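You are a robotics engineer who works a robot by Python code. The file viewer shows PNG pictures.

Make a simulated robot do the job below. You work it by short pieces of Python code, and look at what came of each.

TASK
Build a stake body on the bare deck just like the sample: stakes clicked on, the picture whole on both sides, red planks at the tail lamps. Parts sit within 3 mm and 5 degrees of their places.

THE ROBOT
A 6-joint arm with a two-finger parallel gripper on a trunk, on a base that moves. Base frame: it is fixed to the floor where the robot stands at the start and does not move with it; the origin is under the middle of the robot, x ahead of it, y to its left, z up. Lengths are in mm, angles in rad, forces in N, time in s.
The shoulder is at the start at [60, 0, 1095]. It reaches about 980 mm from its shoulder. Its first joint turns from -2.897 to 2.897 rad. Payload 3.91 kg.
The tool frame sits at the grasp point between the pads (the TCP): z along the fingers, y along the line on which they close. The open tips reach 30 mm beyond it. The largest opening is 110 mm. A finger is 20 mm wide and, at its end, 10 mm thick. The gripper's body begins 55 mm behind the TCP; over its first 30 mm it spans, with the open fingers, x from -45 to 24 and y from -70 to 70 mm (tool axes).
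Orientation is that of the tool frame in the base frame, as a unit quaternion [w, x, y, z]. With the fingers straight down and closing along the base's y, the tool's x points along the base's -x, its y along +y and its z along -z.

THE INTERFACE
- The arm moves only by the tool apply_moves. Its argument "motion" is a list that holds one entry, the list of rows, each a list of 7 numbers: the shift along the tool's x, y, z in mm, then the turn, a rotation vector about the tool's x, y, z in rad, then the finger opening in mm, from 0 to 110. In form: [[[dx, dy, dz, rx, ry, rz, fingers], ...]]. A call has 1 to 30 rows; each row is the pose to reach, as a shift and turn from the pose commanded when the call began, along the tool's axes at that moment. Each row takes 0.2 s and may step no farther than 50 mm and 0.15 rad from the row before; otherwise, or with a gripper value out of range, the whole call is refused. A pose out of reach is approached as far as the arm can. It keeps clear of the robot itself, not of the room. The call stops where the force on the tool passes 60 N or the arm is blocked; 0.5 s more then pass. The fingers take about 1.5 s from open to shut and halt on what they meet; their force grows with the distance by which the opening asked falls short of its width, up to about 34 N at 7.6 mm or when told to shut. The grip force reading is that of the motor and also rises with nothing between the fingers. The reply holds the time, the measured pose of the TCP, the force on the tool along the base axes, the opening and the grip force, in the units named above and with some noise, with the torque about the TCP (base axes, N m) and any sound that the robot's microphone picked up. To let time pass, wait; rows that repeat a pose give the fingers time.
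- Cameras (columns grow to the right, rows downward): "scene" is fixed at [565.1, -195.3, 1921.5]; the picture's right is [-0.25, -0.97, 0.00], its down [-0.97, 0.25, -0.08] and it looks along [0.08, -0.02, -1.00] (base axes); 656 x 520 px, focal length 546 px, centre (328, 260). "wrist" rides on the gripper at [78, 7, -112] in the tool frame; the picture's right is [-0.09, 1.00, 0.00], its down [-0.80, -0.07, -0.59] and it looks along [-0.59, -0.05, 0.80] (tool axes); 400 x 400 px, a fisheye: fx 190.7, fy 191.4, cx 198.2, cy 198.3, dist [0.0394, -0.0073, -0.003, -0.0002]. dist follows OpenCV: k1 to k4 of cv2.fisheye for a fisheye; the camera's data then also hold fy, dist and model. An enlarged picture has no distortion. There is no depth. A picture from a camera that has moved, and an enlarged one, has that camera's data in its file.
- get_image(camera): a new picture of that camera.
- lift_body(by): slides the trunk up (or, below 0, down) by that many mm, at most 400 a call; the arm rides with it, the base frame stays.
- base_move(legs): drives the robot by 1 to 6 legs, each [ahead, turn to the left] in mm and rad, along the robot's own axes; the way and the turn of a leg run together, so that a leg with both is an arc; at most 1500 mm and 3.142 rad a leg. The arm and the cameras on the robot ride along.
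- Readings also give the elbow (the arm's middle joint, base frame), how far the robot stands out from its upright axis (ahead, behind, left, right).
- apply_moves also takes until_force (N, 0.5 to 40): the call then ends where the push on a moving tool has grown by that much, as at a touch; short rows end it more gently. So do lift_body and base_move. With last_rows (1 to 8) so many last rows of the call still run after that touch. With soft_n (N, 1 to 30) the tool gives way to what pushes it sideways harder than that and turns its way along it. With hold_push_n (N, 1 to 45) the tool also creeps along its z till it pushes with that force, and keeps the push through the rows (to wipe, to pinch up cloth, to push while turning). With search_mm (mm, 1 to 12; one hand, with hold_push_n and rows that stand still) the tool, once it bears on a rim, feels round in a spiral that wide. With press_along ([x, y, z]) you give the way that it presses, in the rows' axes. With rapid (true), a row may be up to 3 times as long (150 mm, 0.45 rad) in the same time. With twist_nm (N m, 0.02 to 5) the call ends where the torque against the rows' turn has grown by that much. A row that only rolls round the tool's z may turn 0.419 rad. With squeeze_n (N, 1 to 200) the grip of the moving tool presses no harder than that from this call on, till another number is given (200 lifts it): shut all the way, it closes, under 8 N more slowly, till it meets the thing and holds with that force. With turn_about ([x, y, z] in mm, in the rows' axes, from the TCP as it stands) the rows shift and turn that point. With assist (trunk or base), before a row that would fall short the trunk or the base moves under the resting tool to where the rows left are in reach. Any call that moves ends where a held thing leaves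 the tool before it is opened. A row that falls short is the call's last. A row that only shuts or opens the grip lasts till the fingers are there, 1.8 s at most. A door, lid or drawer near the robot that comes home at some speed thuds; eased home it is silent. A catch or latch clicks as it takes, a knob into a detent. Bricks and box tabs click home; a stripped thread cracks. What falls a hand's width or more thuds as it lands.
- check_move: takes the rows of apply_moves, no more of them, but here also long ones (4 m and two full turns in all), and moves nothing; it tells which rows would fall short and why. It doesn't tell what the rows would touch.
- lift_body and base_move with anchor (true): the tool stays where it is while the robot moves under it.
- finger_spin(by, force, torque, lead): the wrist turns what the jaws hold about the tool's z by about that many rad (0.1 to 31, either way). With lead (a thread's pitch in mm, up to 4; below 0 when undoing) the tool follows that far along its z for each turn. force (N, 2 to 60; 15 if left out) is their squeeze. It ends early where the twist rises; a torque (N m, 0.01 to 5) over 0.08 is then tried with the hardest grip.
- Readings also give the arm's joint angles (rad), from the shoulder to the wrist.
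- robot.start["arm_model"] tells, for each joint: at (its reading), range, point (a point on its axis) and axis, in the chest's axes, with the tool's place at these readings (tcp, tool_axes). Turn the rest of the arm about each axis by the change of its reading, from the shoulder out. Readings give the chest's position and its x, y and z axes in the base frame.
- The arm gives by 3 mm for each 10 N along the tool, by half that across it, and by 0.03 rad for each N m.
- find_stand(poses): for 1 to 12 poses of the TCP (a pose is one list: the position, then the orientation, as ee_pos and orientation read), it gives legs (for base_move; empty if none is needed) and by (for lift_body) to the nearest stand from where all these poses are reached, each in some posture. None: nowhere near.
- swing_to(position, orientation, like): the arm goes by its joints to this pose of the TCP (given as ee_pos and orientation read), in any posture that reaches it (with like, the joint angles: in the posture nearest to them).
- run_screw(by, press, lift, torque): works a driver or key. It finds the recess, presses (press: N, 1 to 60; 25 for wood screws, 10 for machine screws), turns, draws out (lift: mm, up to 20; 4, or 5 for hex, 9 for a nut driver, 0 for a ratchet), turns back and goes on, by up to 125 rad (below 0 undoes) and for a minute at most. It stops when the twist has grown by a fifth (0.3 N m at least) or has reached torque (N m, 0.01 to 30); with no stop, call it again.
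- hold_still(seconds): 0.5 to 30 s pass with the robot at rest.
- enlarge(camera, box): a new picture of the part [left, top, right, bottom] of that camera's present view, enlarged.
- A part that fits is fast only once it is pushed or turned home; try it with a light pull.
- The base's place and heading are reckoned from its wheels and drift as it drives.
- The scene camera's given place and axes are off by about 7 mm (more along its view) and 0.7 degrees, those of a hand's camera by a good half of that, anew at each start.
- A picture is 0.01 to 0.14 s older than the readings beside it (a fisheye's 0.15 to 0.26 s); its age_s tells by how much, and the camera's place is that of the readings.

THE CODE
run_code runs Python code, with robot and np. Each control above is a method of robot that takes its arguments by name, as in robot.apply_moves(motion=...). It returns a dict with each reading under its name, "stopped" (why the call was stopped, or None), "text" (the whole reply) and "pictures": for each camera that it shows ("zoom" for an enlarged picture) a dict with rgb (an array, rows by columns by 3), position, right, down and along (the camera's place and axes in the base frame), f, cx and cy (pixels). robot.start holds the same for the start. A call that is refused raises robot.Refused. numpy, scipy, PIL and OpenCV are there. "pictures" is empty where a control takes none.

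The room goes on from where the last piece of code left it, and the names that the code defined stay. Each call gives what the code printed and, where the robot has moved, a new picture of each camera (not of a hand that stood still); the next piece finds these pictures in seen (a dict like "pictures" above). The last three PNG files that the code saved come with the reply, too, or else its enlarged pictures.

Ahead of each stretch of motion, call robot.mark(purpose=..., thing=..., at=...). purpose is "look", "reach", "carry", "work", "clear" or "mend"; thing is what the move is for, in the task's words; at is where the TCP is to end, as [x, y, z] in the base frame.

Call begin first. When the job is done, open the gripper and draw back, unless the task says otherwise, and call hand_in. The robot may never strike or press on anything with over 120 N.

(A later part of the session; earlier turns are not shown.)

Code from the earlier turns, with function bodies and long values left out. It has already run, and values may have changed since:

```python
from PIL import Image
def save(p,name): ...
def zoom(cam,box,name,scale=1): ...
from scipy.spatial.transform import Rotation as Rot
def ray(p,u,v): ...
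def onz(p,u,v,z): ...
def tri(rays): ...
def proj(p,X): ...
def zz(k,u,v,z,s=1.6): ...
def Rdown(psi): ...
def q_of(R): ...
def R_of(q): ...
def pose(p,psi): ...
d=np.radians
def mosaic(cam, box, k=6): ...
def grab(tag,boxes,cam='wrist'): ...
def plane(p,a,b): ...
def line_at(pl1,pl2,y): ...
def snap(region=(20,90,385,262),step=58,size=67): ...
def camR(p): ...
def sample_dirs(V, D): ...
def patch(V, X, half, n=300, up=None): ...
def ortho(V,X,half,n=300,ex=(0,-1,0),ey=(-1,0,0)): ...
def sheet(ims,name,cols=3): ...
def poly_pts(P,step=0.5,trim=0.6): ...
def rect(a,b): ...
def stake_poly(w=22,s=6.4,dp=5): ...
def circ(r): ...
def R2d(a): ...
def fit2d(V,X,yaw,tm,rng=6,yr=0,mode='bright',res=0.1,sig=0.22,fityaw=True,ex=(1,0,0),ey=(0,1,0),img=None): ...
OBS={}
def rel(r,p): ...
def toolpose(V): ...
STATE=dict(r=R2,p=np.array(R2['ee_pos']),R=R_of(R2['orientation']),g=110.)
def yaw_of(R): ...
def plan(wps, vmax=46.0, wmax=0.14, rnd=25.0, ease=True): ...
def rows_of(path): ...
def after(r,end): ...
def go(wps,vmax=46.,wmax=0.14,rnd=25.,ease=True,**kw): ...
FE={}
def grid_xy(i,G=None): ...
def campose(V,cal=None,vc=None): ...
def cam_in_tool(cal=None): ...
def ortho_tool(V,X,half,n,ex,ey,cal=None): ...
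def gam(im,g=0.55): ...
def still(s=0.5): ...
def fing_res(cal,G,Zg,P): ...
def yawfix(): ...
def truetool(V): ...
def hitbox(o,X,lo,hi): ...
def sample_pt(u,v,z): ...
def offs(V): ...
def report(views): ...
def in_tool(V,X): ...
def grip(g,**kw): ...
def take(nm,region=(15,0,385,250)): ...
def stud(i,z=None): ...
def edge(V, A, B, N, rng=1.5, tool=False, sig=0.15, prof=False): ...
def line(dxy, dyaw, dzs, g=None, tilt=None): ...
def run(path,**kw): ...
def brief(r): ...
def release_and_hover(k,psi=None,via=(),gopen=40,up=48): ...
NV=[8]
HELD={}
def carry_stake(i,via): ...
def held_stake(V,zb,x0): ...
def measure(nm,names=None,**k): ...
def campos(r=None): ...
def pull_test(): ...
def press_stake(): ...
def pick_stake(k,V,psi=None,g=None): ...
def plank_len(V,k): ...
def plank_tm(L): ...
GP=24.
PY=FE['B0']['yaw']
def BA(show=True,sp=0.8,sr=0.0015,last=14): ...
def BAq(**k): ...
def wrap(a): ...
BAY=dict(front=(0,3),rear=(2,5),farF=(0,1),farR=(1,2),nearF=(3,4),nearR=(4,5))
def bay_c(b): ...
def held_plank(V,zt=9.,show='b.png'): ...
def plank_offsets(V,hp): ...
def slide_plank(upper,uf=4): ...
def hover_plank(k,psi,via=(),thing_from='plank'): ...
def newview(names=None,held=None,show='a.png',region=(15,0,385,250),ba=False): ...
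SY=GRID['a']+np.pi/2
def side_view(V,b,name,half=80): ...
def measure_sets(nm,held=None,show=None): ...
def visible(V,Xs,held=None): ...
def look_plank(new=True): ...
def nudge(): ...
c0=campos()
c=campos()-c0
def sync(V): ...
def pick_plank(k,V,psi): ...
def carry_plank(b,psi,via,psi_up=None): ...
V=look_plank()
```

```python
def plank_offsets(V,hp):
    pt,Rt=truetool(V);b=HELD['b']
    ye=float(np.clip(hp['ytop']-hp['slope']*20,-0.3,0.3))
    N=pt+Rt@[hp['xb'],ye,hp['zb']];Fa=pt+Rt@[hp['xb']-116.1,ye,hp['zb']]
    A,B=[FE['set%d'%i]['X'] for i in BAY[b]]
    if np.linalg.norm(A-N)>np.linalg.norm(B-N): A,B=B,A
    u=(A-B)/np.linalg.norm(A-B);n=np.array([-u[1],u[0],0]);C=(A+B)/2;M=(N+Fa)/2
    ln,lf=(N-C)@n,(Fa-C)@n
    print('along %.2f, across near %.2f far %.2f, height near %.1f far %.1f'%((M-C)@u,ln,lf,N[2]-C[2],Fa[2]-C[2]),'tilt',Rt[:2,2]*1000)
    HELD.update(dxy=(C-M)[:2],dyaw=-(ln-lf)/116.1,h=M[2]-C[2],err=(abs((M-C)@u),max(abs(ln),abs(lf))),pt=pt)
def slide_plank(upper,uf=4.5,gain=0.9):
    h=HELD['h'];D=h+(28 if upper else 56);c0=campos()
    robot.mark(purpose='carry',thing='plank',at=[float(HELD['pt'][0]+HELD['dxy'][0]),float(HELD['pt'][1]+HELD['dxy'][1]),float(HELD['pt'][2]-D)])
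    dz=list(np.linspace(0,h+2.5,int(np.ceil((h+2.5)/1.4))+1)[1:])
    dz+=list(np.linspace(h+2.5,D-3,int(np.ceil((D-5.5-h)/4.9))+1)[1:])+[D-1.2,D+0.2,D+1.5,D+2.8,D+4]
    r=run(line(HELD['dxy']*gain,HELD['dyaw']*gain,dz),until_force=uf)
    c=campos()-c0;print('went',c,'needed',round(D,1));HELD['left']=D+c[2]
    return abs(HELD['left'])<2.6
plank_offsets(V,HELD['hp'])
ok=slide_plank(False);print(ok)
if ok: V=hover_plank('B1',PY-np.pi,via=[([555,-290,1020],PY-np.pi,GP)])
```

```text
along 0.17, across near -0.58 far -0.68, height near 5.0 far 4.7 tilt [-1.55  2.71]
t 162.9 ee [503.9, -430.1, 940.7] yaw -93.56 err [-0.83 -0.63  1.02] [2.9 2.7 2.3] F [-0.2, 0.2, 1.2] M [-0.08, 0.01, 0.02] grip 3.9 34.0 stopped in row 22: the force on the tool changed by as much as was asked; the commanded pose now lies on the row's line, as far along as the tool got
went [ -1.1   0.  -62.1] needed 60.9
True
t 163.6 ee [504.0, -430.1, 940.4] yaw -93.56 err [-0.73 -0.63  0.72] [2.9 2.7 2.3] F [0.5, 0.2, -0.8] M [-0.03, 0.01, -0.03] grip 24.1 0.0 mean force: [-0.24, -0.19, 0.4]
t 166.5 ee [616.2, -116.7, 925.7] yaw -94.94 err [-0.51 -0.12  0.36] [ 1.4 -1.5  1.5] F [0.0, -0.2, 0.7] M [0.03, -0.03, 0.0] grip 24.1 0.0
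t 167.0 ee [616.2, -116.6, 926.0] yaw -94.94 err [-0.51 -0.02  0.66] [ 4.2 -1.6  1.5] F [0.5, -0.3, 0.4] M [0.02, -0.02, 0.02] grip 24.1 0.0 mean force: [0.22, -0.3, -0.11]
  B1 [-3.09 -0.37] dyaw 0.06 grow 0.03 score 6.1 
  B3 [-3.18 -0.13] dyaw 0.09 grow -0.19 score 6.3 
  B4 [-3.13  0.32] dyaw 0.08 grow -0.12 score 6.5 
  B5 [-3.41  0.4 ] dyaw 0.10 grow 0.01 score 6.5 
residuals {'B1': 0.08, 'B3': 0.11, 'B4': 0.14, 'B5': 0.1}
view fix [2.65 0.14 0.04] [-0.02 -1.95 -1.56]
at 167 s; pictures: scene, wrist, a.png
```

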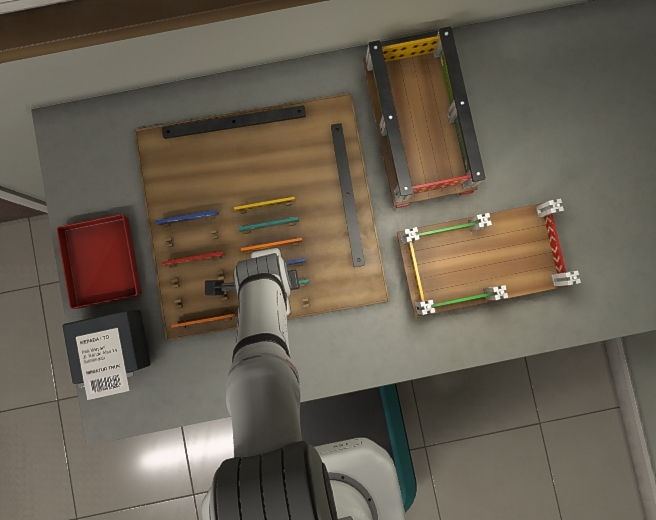

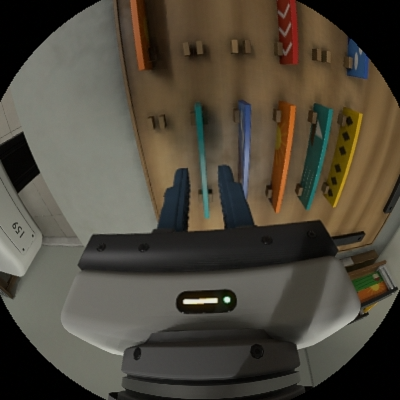

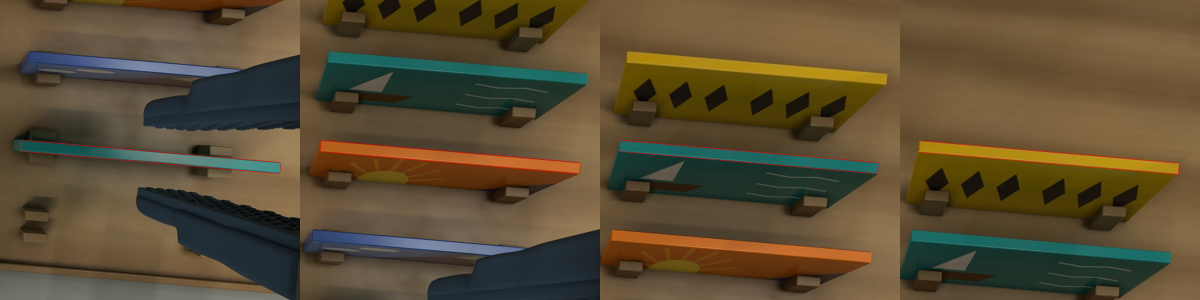

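```python
pick_plank('B1',V,PY-np.pi)
carry_plank('farR',SY-np.pi,[([620,-260,1024],SY-np.pi,0)])
V=look_plank()
side_view(V,'nearF','c.png');
```

```text
true-cmd [-0.44  1.04  0.  ] [ 1.82 -1.79  1.89]
t 167.9 ee [617.8, -117.3, 891.9] yaw -94.94 err [0.84 0.38 0.4 ] [ 2.8 -0.1  2.8] F [0.6, -0.4, -0.1] M [-0.01, -0.02, -0.01] grip 16.8 0.1
t 168.7 ee [616.6, -117.7, 892.5] yaw -95.27 err [-0.36 -0.02  1.  ] [ 2.8 -0.1 -2.8] F [-0.4, -0.1, 0.0] M [-0.03, 0.01, 0.08] grip 3.9 34.3 mean force: [-0.73, 0.03, 0.15]
t 171.9 ee [627.6, -567.1, 1001.6] yaw -93.89 err [1.05 0.28 0.25] [-1.4  1.5 -4.1] F [-1.0, -0.5, 0.0] M [0.02, -0.02, 0.01] grip 3.9 34.0
t 172.4 ee [627.6, -566.7, 1001.9] yaw -93.89 err [1.05 0.68 0.55] [-1.4  1.5 -4.1] F [0.5, -0.7, -0.5] M [-0.02, 0.02, 0.01] grip 3.9 34.2 mean force: [-0.18, 0.4, 0.0]
  set1 [-1.45 -0.77] dyaw 0.05 grow -0.02 score 9.0 
  set4 [-1.56 -0.76] dyaw -0.15 grow 0.02 score 7.6 
  set5 [-1.53 -1.05] dyaw -0.08 grow 0.10 score 6.3 
residuals {'set1': 0.04, 'set4': 0.03, 'set5': 0.05}
view fix [ 1.12  0.58 -0.11] [ 0.33 -0.46 -0.3 ]
top y [0.28 0.2  0.2  0.18] w [4.88 5.04 5.04 5.08] slope mrad -3.3 end top x 58.38 bottom x 58.58 y -0.36 w 6.08
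along 0.45, across near -0.82 far -0.32, height near 4.6 far 4.9 tilt [-2.75 -2.39]
at 172 s; pictures: scene, wrist, a.png, b.png, c.png
```

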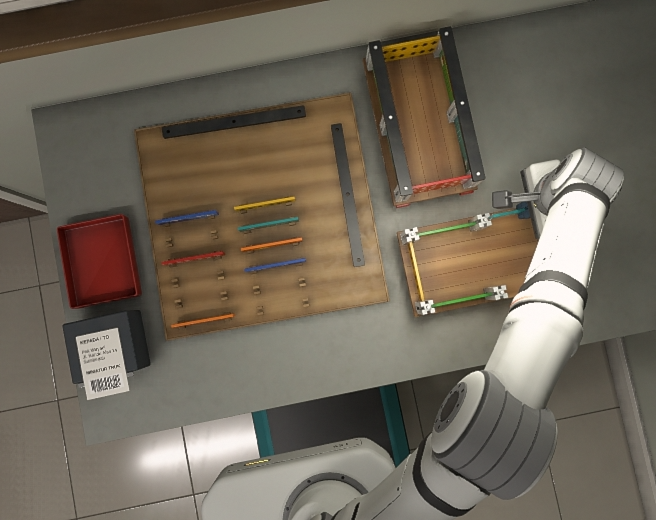

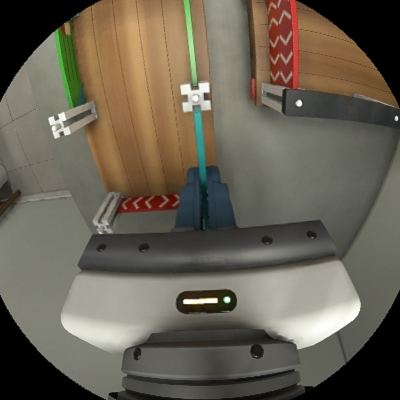

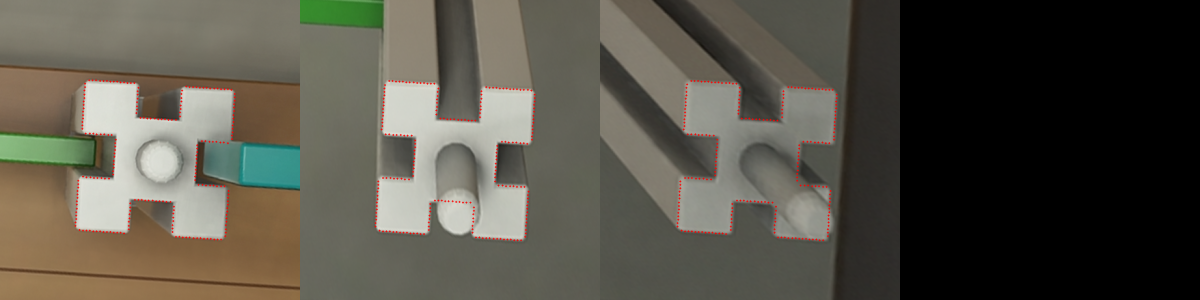

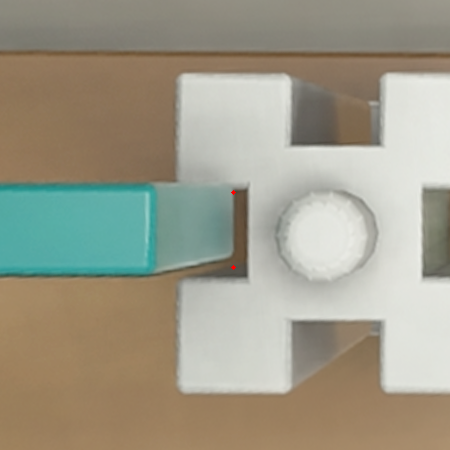

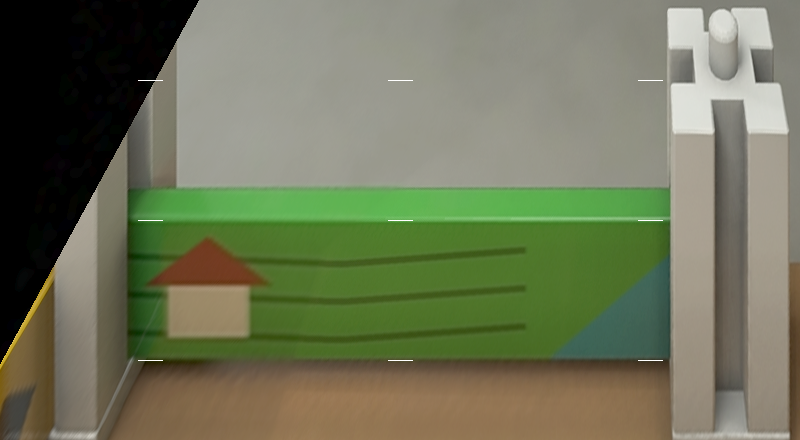

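```python
Image.fromarray(side_view(V,'rear',None)).save('c.png')
ok=slide_plank(False);print(ok)
if ok: V=hover_plank('B4',PY-np.pi,via=[([675,-300,1020],PY-np.pi,GP)])
```

```text
t 177.4 ee [626.5, -568.2, 941.3] yaw -93.32 err [ 0.49 -0.45  0.55] [2.9 2.7 1.8] F [0.4, 0.0, 2.0] M [0.07, -0.04, 0.01] grip 3.9 34.3 stopped in row 22: the force on the tool changed by as much as was asked; the commanded pose now lies on the row's line, as far along as the tool got
went [ -2.5   0.4 -60.8] needed 60.8
True
t 178.2 ee [626.6, -568.3, 940.9] yaw -93.32 err [ 0.59 -0.55  0.15] [2.9 2.7 1.8] F [-0.4, 0.5, 0.9] M [0.0, 0.0, -0.04] grip 23.8 0.0 mean force: [-0.25, 0.01, 0.59]
t 181.5 ee [736.2, -127.3, 925.6] yaw -95.19 err [ 0.24  0.29 -0.03] [ 3.   2.7 -2.8] F [-0.1, 0.0, 0.2] M [0.02, -0.01, -0.04] grip 23.8 0.0
t 182.0 ee [736.3, -127.0, 926.0] yaw -95.19 err [0.34 0.59 0.37] [ 4.3  1.2 -2.8] F [0.6, -0.4, 0.5] M [-0.03, -0.01, -0.01] grip 23.8 0.1 mean force: [-0.11, -0.26, -0.05]
  hole1 [ 0.37 -0.81] dyaw 0.00 grow -0.05 score 7.4 
  hole2 [ 0.65 -2.11] dyaw 0.00 grow -0.11 score 7.3 
  B2 [-1.72 -1.73] dyaw 0.01 grow -0.10 score 6.4 
  B4 [-1.48 -1.73] dyaw -0.04 grow -0.12 score 6.1 
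residuals {'hole1': 0.13, 'hole2': 0.04, 'B2': 0.1, 'B4': 0.17}
view fix [ 1.26  0.72 -1.05] [ 0.71  0.44 -2.18]
at 182 s; pictures: scene, wrist, c.png, a.png
```

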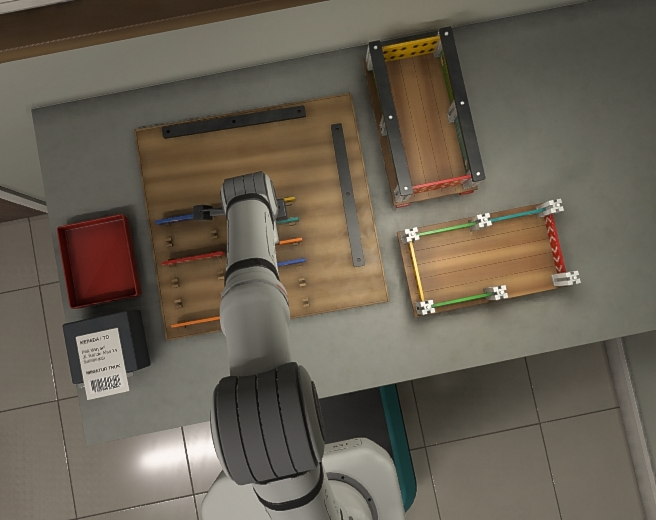

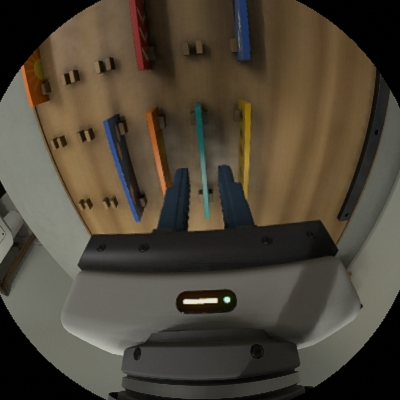

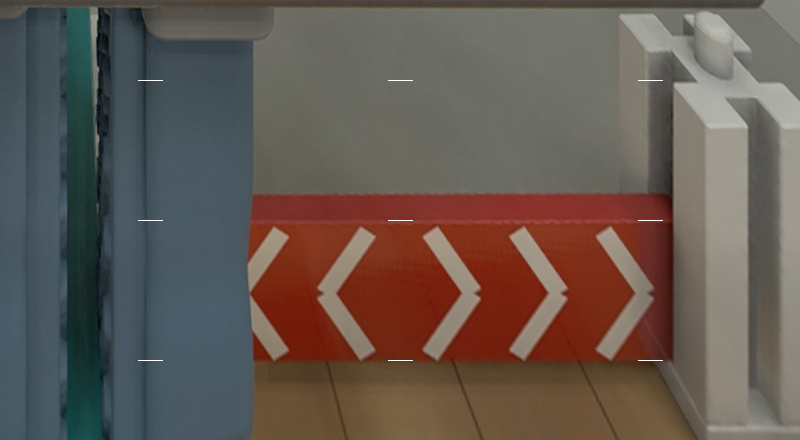

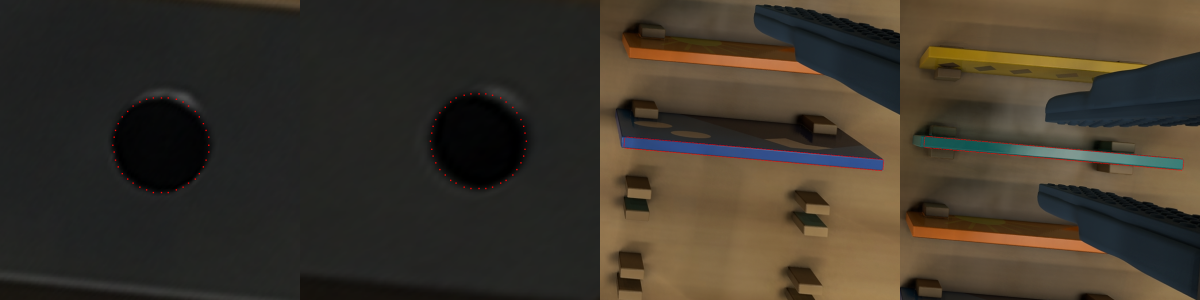

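```python
pick_plank('B4',V,PY-np.pi)
carry_plank('nearR',SY,[([650,-270,1024],d(-28),0)])
V=look_plank()
side_view(V,'farR','c.png');
```

```text
true-cmd [-0.45  1.3   0.  ] [-0.14  1.61 -4.29]
t 183.0 ee [736.6, -129.3, 893.2] yaw -95.19 err [ 0.39 -0.32  1.36] [ 4.3  1.2 -5.8] F [0.1, -0.4, 0.4] M [-0.02, -0.03, 0.0] grip 16.7 0.1
t 183.7 ee [736.4, -129.2, 892.8] yaw -95.11 err [ 0.19 -0.22  0.96] [ 1.6  4.2 -4.3] F [-1.7, 0.6, -1.0] M [-0.01, 0.06, 0.02] grip 3.7 34.0 mean force: [-0.71, -0.16, -0.13]
t 189.5 ee [496.8, -559.1, 1003.4] yaw 86.35 err [0.24 0.01 1.72] [-1.4  1.5  0. ] F [0.0, 0.1, 0.1] M [0.0, 0.0, 0.01] grip 3.7 34.3
t 190.0 ee [497.2, -559.1, 1003.8] yaw 86.27 err [0.64 0.01 2.12] [-1.4  1.5 -1.3] F [0.4, 0.1, -0.4] M [0.01, 0.0, 0.04] grip 3.7 33.9 mean force: [0.38, 0.25, -0.37]
  set1 [-1.66  0.85] dyaw 0.15 grow 0.05 score 9.9 
  set2 [-1.52  1.74] dyaw 0.18 grow -0.08 score 7.6 
  set5 [-0.56  1.7 ] dyaw -0.02 grow -0.08 score 6.4 
residuals {'set1': 0.05, 'set2': 0.01, 'set5': 0.03}
view fix [ 0.38 -1.54  0.96] [-0.23 -0.65 -0.4 ]
top y [0.3  0.3  0.28 0.28] w [5.   5.   5.04 5.04] slope mrad -0.9 end top x 58.54 bottom x 58.82 y 0.14 w 5.40
along 0.11, across near -0.58 far -0.45, height near 6.0 far 5.6 tilt [-1.08 -3.52]
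at 190 s; pictures: scene, wrist, a.png, b.png, c.png
```

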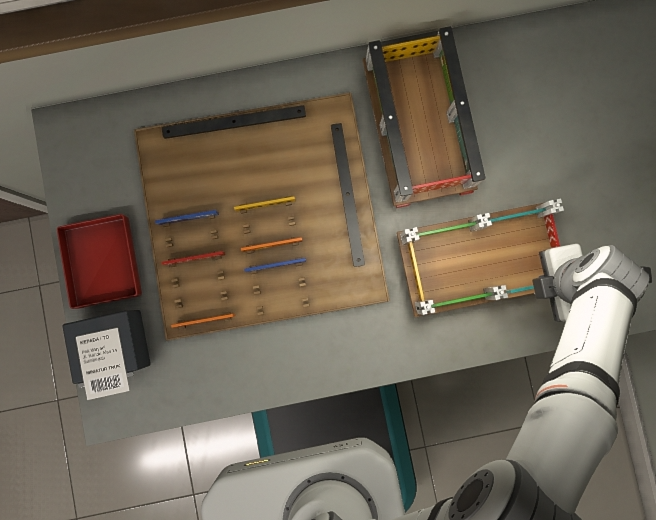

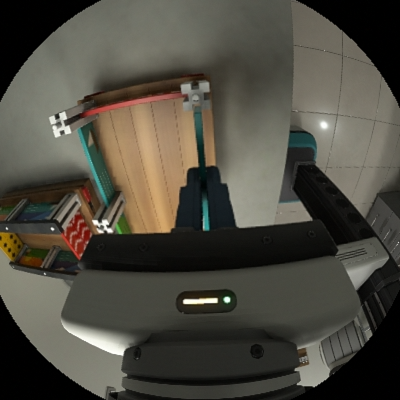

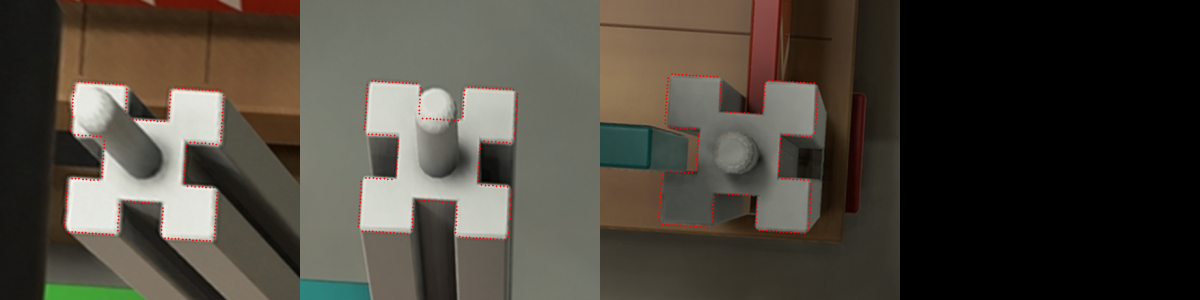

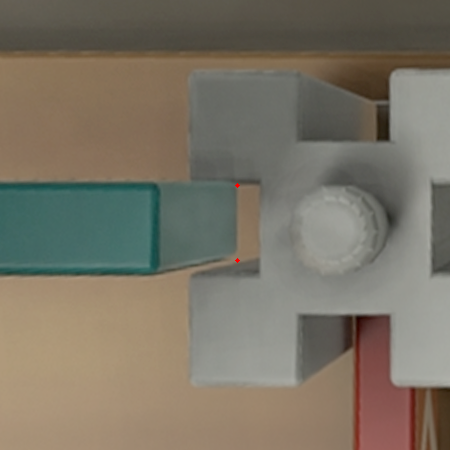

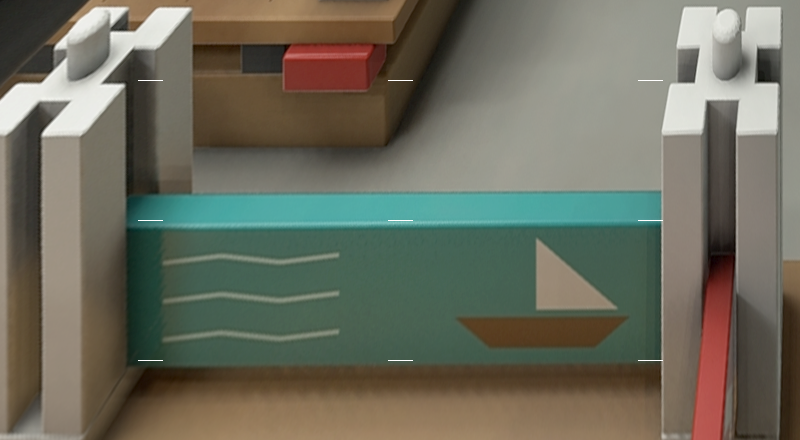

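```python
ok=slide_plank(False);print(ok)
if ok: V=hover_plank('A5',PY,via=[([640,-270,1020],PY,GP)])
```

```text
t 195.0 ee [497.1, -559.0, 940.6] yaw 86.27 err [0.07 0.04 2.12] [ 0.1  2.8 -2.3] F [0.0, 0.6, 1.2] M [0.05, -0.03, 0.0] grip 3.7 33.6 stopped in row 22: the force on the tool changed by as much as was asked; the commanded pose now lies on the row's line, as far along as the tool got
went [  0.9  -1.  -62.3] needed 61.8
True
t 195.5 ee [497.1, -559.0, 940.3] yaw 86.27 err [0.07 0.04 1.82] [ 0.1  2.8 -2.3] F [0.3, 0.0, -0.7] M [0.02, -0.03, -0.03] grip 24.1 0.1 mean force: [-0.14, -0.13, 0.38]
t 199.7 ee [789.2, 20.1, 928.0] yaw 84.73 err [ 0.23 -0.38  2.06] [ 0.1  2.8 -4.1] F [-0.9, -0.7, 0.8] M [0.02, 0.03, -0.01] grip 24.1 0.1
t 200.2 ee [789.3, 20.0, 928.1] yaw 84.73 err [ 0.33 -0.48  2.16] [ 0.1  2.8 -4.1] F [0.4, -0.1, 1.1] M [0.01, 0.01, 0.01] grip 24.1 0.1 mean force: [-0.17, -0.39, 0.18]
  hole0 [-1.33  0.49] dyaw 0.00 grow -0.10 score 7.4 
  hole1 [-1.11  1.22] dyaw -0.00 grow -0.07 score 7.1 
  A0 [ 1.14 -0.45] dyaw 0.36 grow -0.15 score 6.2 
  A3 [0.29 0.02] dyaw 0.13 grow -0.26 score 6.3 
  A5 [-0.13  0.24] dyaw 0.01 grow 0.03 score 6.6 
residuals {'hole0': 0.05, 'hole1': 0.04, 'A0': 0.13, 'A3': 0.02, 'A5': 0.08}
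view fix [ 0.01 -0.53  1.01] [-0.27 -0.03 -1.37]
at 200 s; pictures: scene, wrist, a.png
```

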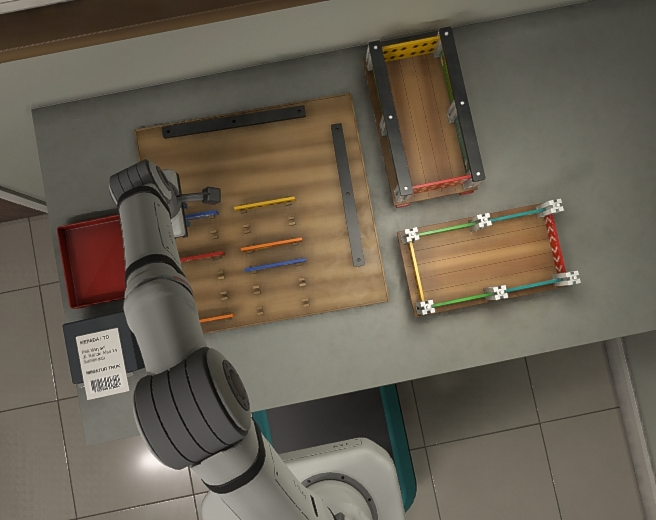

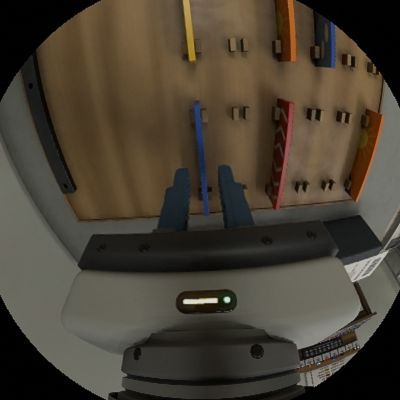

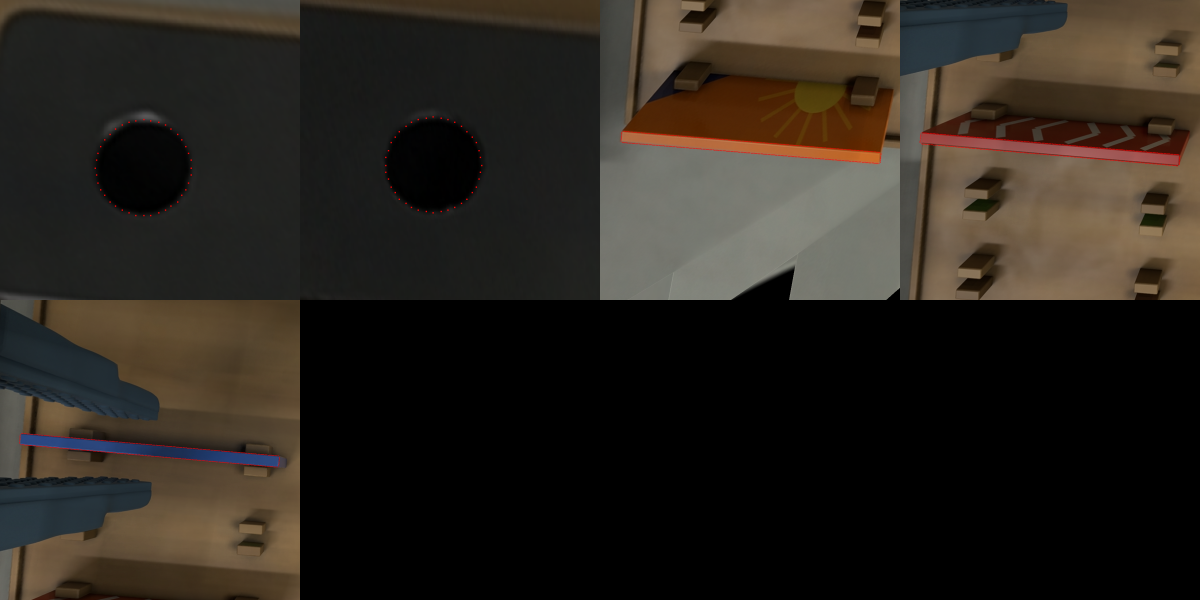

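```python
pick_plank('A5',V,PY)
carry_plank('farR',SY,[([660,-260,1024],SY,0)])
V=look_plank()
side_view(V,'nearR','c.png');
```

```text
true-cmd [0.01 0.51 0.  ] [ 0.37  1.09 -4.7 ]
t 201.2 ee [789.1, 21.1, 893.7] yaw 85.22 err [0.15 1.03 1.78] [0.1 2.8 1. ] F [-0.7, -0.4, 0.2] M [0.01, -0.04, -0.01] grip 15.6 0.1
t 201.9 ee [789.4, 21.1, 893.3] yaw 85.22 err [0.45 1.03 1.38] [0.1 2.8 1. ] F [-0.1, 0.2, 0.0] M [0.0, 0.0, -0.02] grip 3.6 33.8 mean force: [-0.14, 0.11, 0.19]
t 205.8 ee [625.9, -566.7, 1001.5] yaw 86.27 err [-0.26  0.58 -0.25] [-1.4  1.5 -1.3] F [-0.2, -0.5, -0.4] M [0.0, 0.02, 0.03] grip 3.6 33.9
t 206.3 ee [626.0, -566.3, 1001.8] yaw 86.27 err [-0.16  0.98  0.05] [-1.4  1.5 -1.3] F [0.4, 0.3, -0.2] M [-0.01, -0.01, 0.01] grip 3.6 34.1 mean force: [-0.08, 0.16, -0.23]
  set2 [1.27 0.94] dyaw -0.15 grow -0.09 score 5.0 
  set4 [1.94 0.34] dyaw -0.23 grow 0.01 score 7.7 
  set5 [1.84 0.86] dyaw -0.22 grow -0.07 score 6.5 
residuals {'set2': 0.03, 'set4': 0.06, 'set5': 0.03}
view fix [-1.09 -0.85  0.54] [-0.07  0.73  0.4 ]
top y [0.3  0.32 0.3  0.28] w [5.   5.04 5.08 5.04] slope mrad -0.9 end top x 58.90 bottom x 58.82 y -0.20 w 5.60
along 0.38, across near -1.22 far -0.91, height near 4.0 far 3.9 tilt [ 0.81 -1.19]
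at 206 s; pictures: scene, wrist, a.png, b.png, c.png
```

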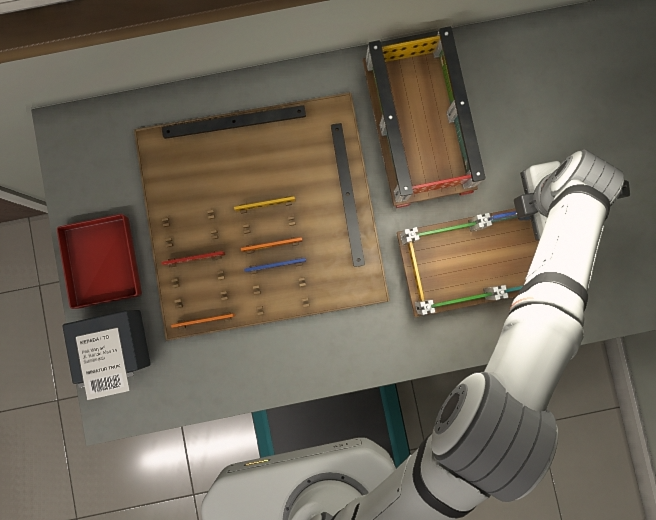

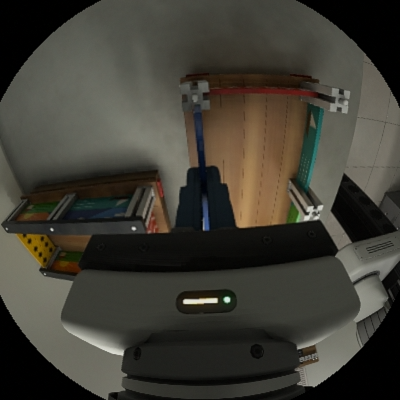

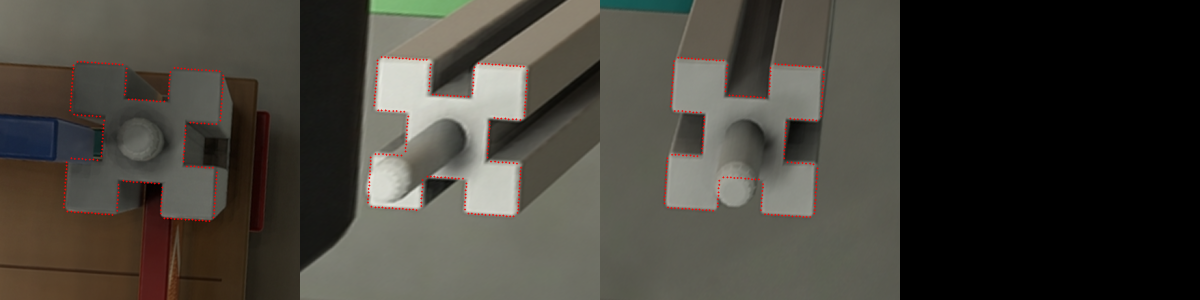

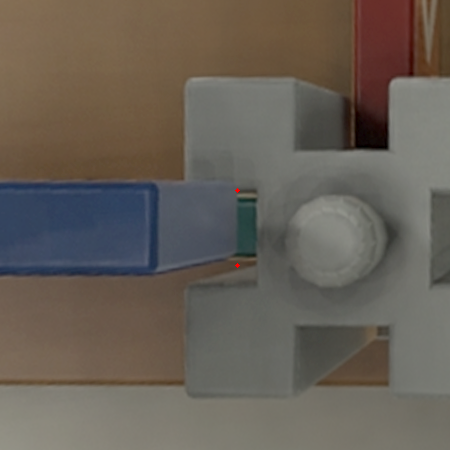

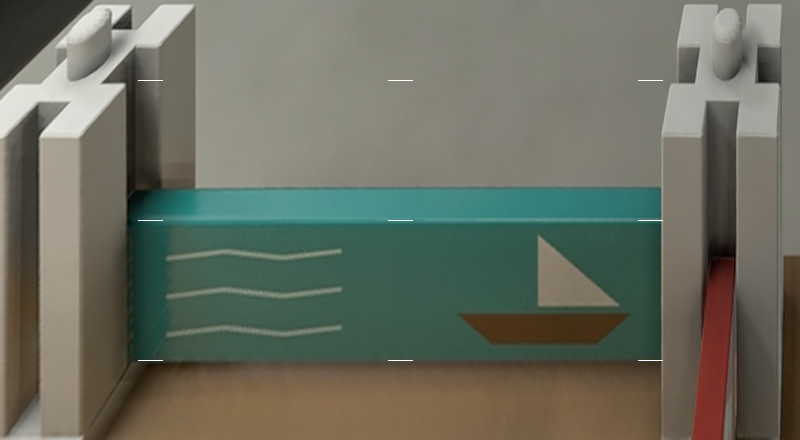

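```python
ok=slide_plank(True);print(ok)
if ok: V=hover_plank('A0',PY,via=[([605,-240,1020],PY,GP)])
```

```text
t 209.6 ee [628.4, -565.3, 968.9] yaw 86.27 err [1.27 1.7  3.13] [-1.4  1.5 -3.8] F [-0.7, 0.0, 3.0] M [0.04, -0.05, 0.03] grip 3.6 34.5
went [  0.6   0.9 -32.5] needed 32.0
True
t 210.4 ee [626.9, -565.6, 967.1] yaw 86.27 err [-0.23  1.4   1.33] [ 0.   0.  -3.8] F [-0.6, 0.3, 0.6] M [0.0, 0.0, 0.0] grip 23.7 0.1 mean force: [-0.12, -0.25, 1.41]
t 214.3 ee [590.1, 38.2, 926.1] yaw 84.73 err [0.44 0.11 0.13] [ 2.9  2.7 -4.1] F [-0.1, -0.3, -0.9] M [0.03, -0.02, 0.01] grip 23.7 0.0
t 214.8 ee [590.4, 38.0, 926.1] yaw 84.73 err [ 0.74 -0.09  0.13] [ 2.9  2.7 -4.1] F [-0.2, 0.5, -0.1] M [0.02, -0.01, 0.01] grip 23.7 0.0 mean force: [0.07, -0.31, 0.1]
  A0 [0.45 0.58] dyaw 0.02 grow -0.03 score 6.8 
  A3 [0.04 0.46] dyaw 0.08 grow -0.04 score 5.6 
residuals {'A0': 0.04, 'A3': 0.05}
view fix [-0.36 -0.6   0.32] [-0.24 -0.22  0.34]
at 215 s; pictures: scene, wrist, a.png
```

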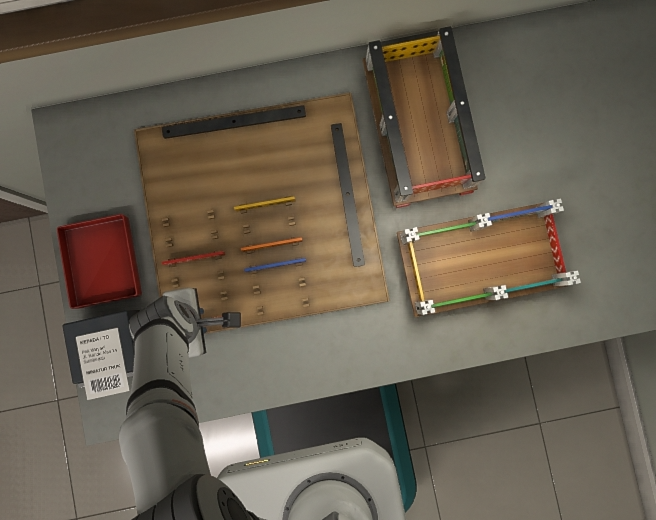

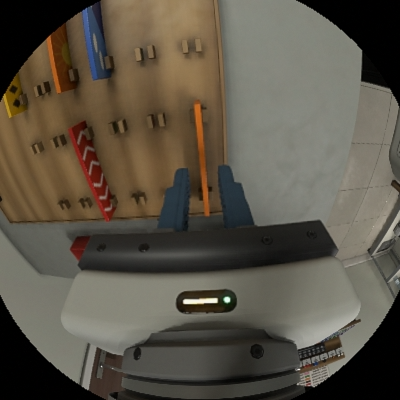

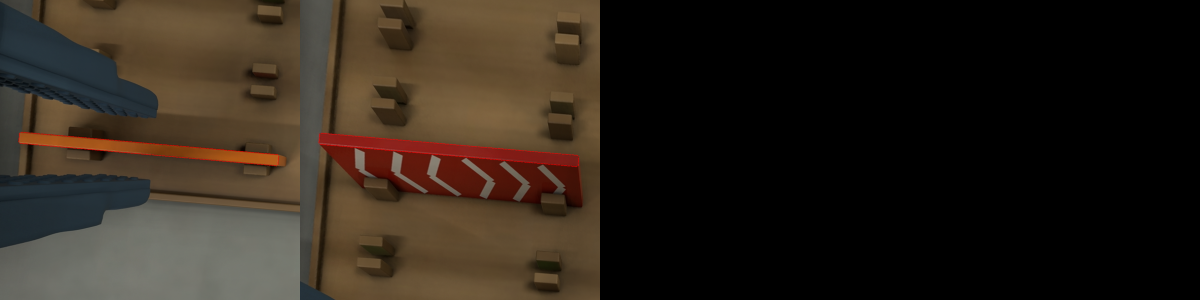

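```python
pick_plank('A0',V,PY)
carry_plank('farF',SY-np.pi,[([610,-190,1024],d(-4),0)])
V=look_plank()
```

```text
true-cmd [0.53 1.1  0.  ] [ 4.54 -1.86 -4.18]
t 215.7 ee [589.6, 35.8, 892.8] yaw 85.22 err [ 0.41 -1.27  0.83] [2.9 2.7 1.4] F [0.6, 0.1, 0.3] M [-0.01, -0.01, -0.01] grip 16.8 0.1
t 216.5 ee [590.1, 36.3, 893.6] yaw 85.22 err [ 0.91 -0.77  1.63] [-5.5  3.1  1.4] F [0.0, 0.1, 0.0] M [0.01, 0.01, 0.02] grip 3.9 33.5 mean force: [0.15, 0.16, 0.57]
t 222.2 ee [633.8, -436.7, 1002.6] yaw -93.89 err [-0.66  0.73  0.81] [ 2.9  2.7 -4.1] F [-0.4, -1.1, -0.3] M [0.0, 0.0, 0.02] grip 3.9 34.3
t 222.7 ee [633.8, -436.7, 1002.8] yaw -93.81 err [-0.66  0.73  1.01] [ 2.9  2.7 -2.8] F [-0.1, -0.1, -0.3] M [-0.01, 0.0, -0.04] grip 3.9 34.2 mean force: [-0.16, -0.16, -0.41]
  set0 [-1.33 -0.64] dyaw -0.04 grow -0.02 score 9.0 
  set3 [-1.46 -0.59] dyaw -0.15 grow 0.01 score 7.2 
  set4 [-1.37 -0.62] dyaw 0.02 grow 0.09 score 7.3 
residuals {'set0': 0.02, 'set3': 0.03, 'set4': 0.04}
view fix [ 1.11  0.53 -0.06] [-0.07 -0.4   0.1 ]
top y [0.5  0.5  0.5  0.52] w [4.84 4.84 4.84 4.88] slope mrad 0.7 end top x 57.50 bottom x 57.62 y 0.42 w 5.24
along 0.35, across near 0.64 far 0.83, height near 5.9 far 5.9 tilt [-5.72  0.21]
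at 223 s; pictures: scene, wrist, a.png, b.png
```

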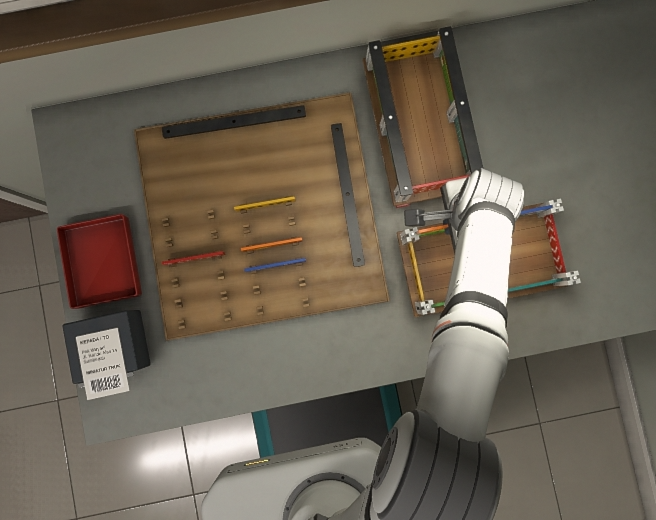

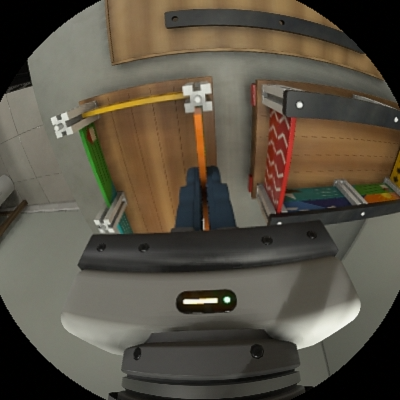

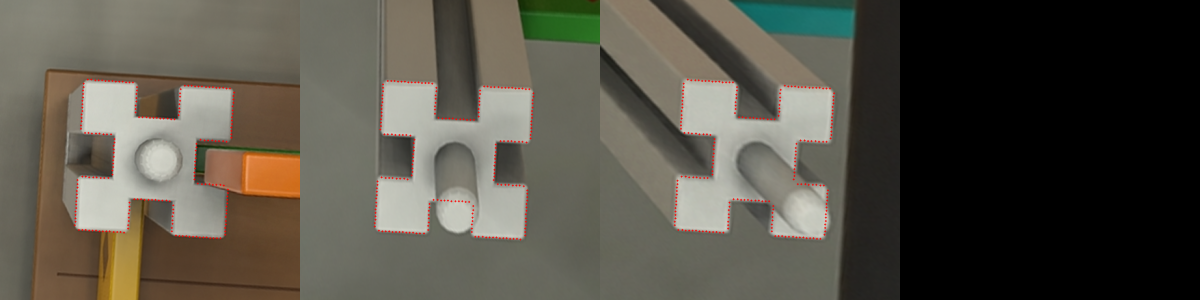

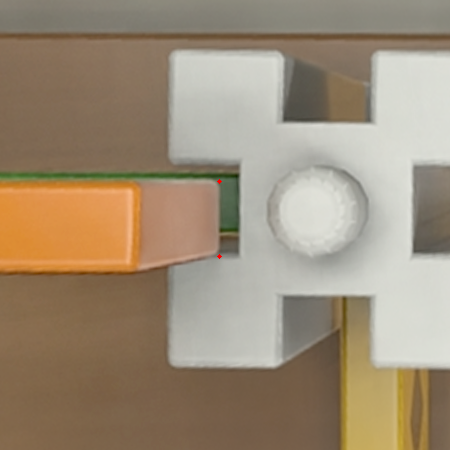

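```python
def plank_offsets(V,hp):
    pt,Rt=truetool(V);b=HELD['b']
    ye=float(np.clip(hp['ytop']-hp['slope']*20,-0.9,0.9))
    N=pt+Rt@[hp['xb'],ye,hp['zb']];Fa=pt+Rt@[hp['xb']-116.1,ye,hp['zb']]
    A,B=[FE['set%d'%i]['X'] for i in BAY[b]]
    if np.linalg.norm(A-N)>np.linalg.norm(B-N): A,B=B,A
    u=(A-B)/np.linalg.norm(A-B);n=np.array([-u[1],u[0],0]);C=(A+B)/2;M=(N+Fa)/2
    ln,lf=(N-C)@n,(Fa-C)@n
    print('along %.2f, across near %.2f far %.2f, height near %.1f far %.1f'%((M-C)@u,ln,lf,N[2]-C[2],Fa[2]-C[2]),'tilt',Rt[:2,2]*1000)
    HELD.update(dxy=(C-M)[:2],dyaw=-(ln-lf)/116.1,h=M[2]-C[2],err=(abs((M-C)@u),max(abs(ln),abs(lf))),pt=pt)
plank_offsets(V,HELD['hp'])
ok=slide_plank(True);print(ok)
if ok: V=hover_plank('B3',PY-np.pi,via=[([665,-280,1020],PY-np.pi,GP)])
```

```text
along 0.35, across near 0.43 far 0.63, height near 5.9 far 5.9 tilt [-5.72  0.21]
t 226.5 ee [635.7, -438.3, 969.8] yaw -93.65 err [ 0.79 -0.52  1.01] [ 4.4  4.1 -1.4] F [-0.6, 0.3, 0.9] M [0.06, -0.01, 0.0] grip 3.9 33.5 stopped in row 16: the force on the tool changed by as much as was asked; the commanded pose now lies on the row's line, as far along as the tool got
went [  1.2  -0.3 -33.9] needed 33.9
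True
t 227.0 ee [636.0, -438.1, 969.4] yaw -93.65 err [ 1.09 -0.32  0.61] [-1.3  4.3 -1.4] F [0.3, 0.3, 0.6] M [0.03, 0.02, 0.03] grip 23.7 0.0 mean force: [0.05, 0.0, 0.65]
t 229.6 ee [695.4, -124.3, 925.6] yaw -94.78 err [-0.46 -0.59 -0.47] [-1.2  4.3  4.3] F [0.0, 0.2, 0.0] M [-0.04, 0.01, -0.02] grip 23.7 0.0
t 230.1 ee [695.5, -124.2, 925.5] yaw -94.78 err [-0.36 -0.49 -0.57] [-1.2  4.3  4.3] F [-0.1, 0.3, 1.0] M [-0.01, 0.0, -0.03] grip 23.7 0.0 mean force: [0.53, 0.22, -0.13]
  hole2 [-2.14  0.98] dyaw 0.00 grow -0.18 score 7.2 
  B3 [-1.15  0.4 ] dyaw 0.00 grow -0.24 score 6.2 
  B5 [-1.56  0.75] dyaw 0.01 grow -0.15 score 6.4 
residuals {'hole2': 0.05, 'B3': 0.07, 'B5': 0.12}
view fix [ 0.99 -0.17  0.57] [-0.06 -0.63 -0.15]
at 230 s; pictures: scene, wrist, a.png
```

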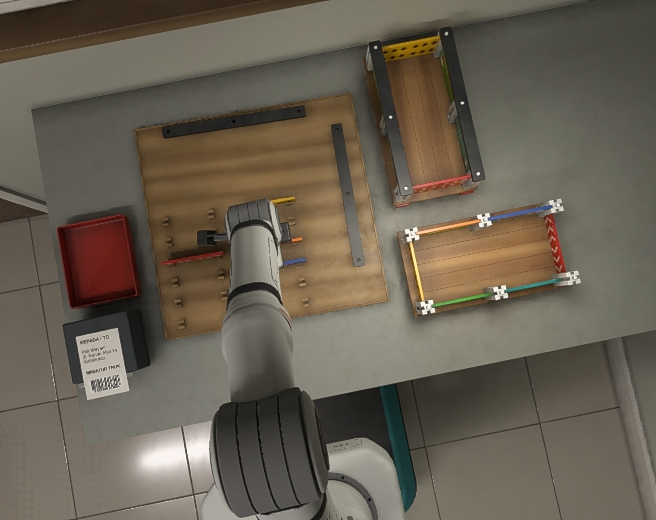

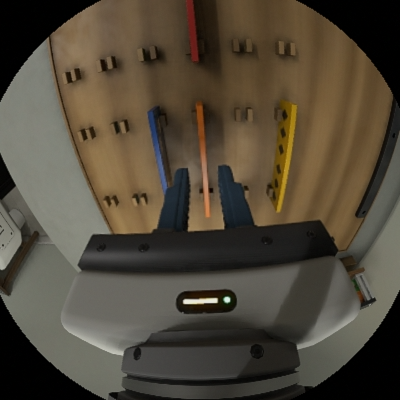

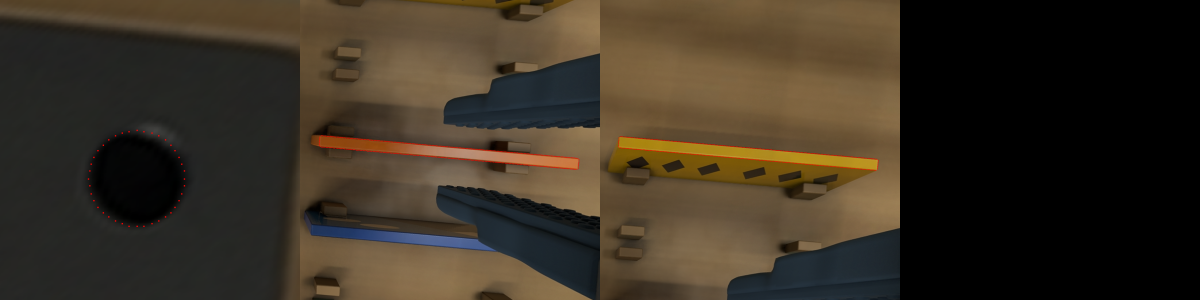

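```python
pick_plank('B3',V,PY-np.pi)
carry_plank('nearF',SY-np.pi,[([615,-250,1024],SY-np.pi,0)])
V=look_plank()
side_view(V,'farF','c.png');
```

```text
true-cmd [-1.47  0.25  0.  ] [-2.03  3.14  0.81]
t 231.1 ee [697.3, -124.2, 892.2] yaw -94.78 err [ 0.05 -0.24  0.1 ] [-1.2  4.3  4.9] F [-0.2, 0.1, 0.9] M [0.04, -0.01, 0.0] grip 16.9 0.1
t 231.8 ee [697.2, -124.2, 892.0] yaw -94.78 err [-0.05 -0.24 -0.1 ] [0.2 5.7 4.9] F [-1.5, 0.7, -0.4] M [0.0, 0.1, 0.01] grip 3.9 33.5 mean force: [-0.19, 0.16, 0.09]
t 234.6 ee [504.3, -431.1, 1001.4] yaw -93.81 err [-0.34 -1.95 -0.55] [-1.5 -1.4 -2.8] F [-0.3, -0.1, 0.0] M [-0.01, 0.0, -0.04] grip 3.9 34.6
t 235.1 ee [504.3, -430.8, 1001.9] yaw -93.81 err [-0.34 -1.65 -0.05] [-2.9 -2.7 -2.8] F [0.2, 0.8, 0.1] M [0.02, -0.01, 0.02] grip 3.9 33.7 mean force: [0.02, -0.24, 0.14]
  set0 [-1.39  0.8 ] dyaw 0.08 grow 0.06 score 9.7 
  set1 [-1.59  0.53] dyaw -0.19 grow 0.08 score 8.8 
  set3 [-1.61  0.93] dyaw -0.26 grow -0.00 score 9.2 
residuals {'set0': 0.02, 'set1': 0.06, 'set3': 0.03}
view fix [ 1.43 -0.83 -0.28] [-0.23 -0.33  0.83]
top y [0.52 0.52 0.52 0.54] w [4.96 4.96 4.96 5.  ] slope mrad 0.7 end top x 58.22 bottom x 58.14 y 0.62 w 5.00
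along -0.85, across near 0.18 far 0.55, height near 4.5 far 5.2 tilt [ 0.44 -5.85]
at 235 s; pictures: scene, wrist, a.png, b.png, c.png
```

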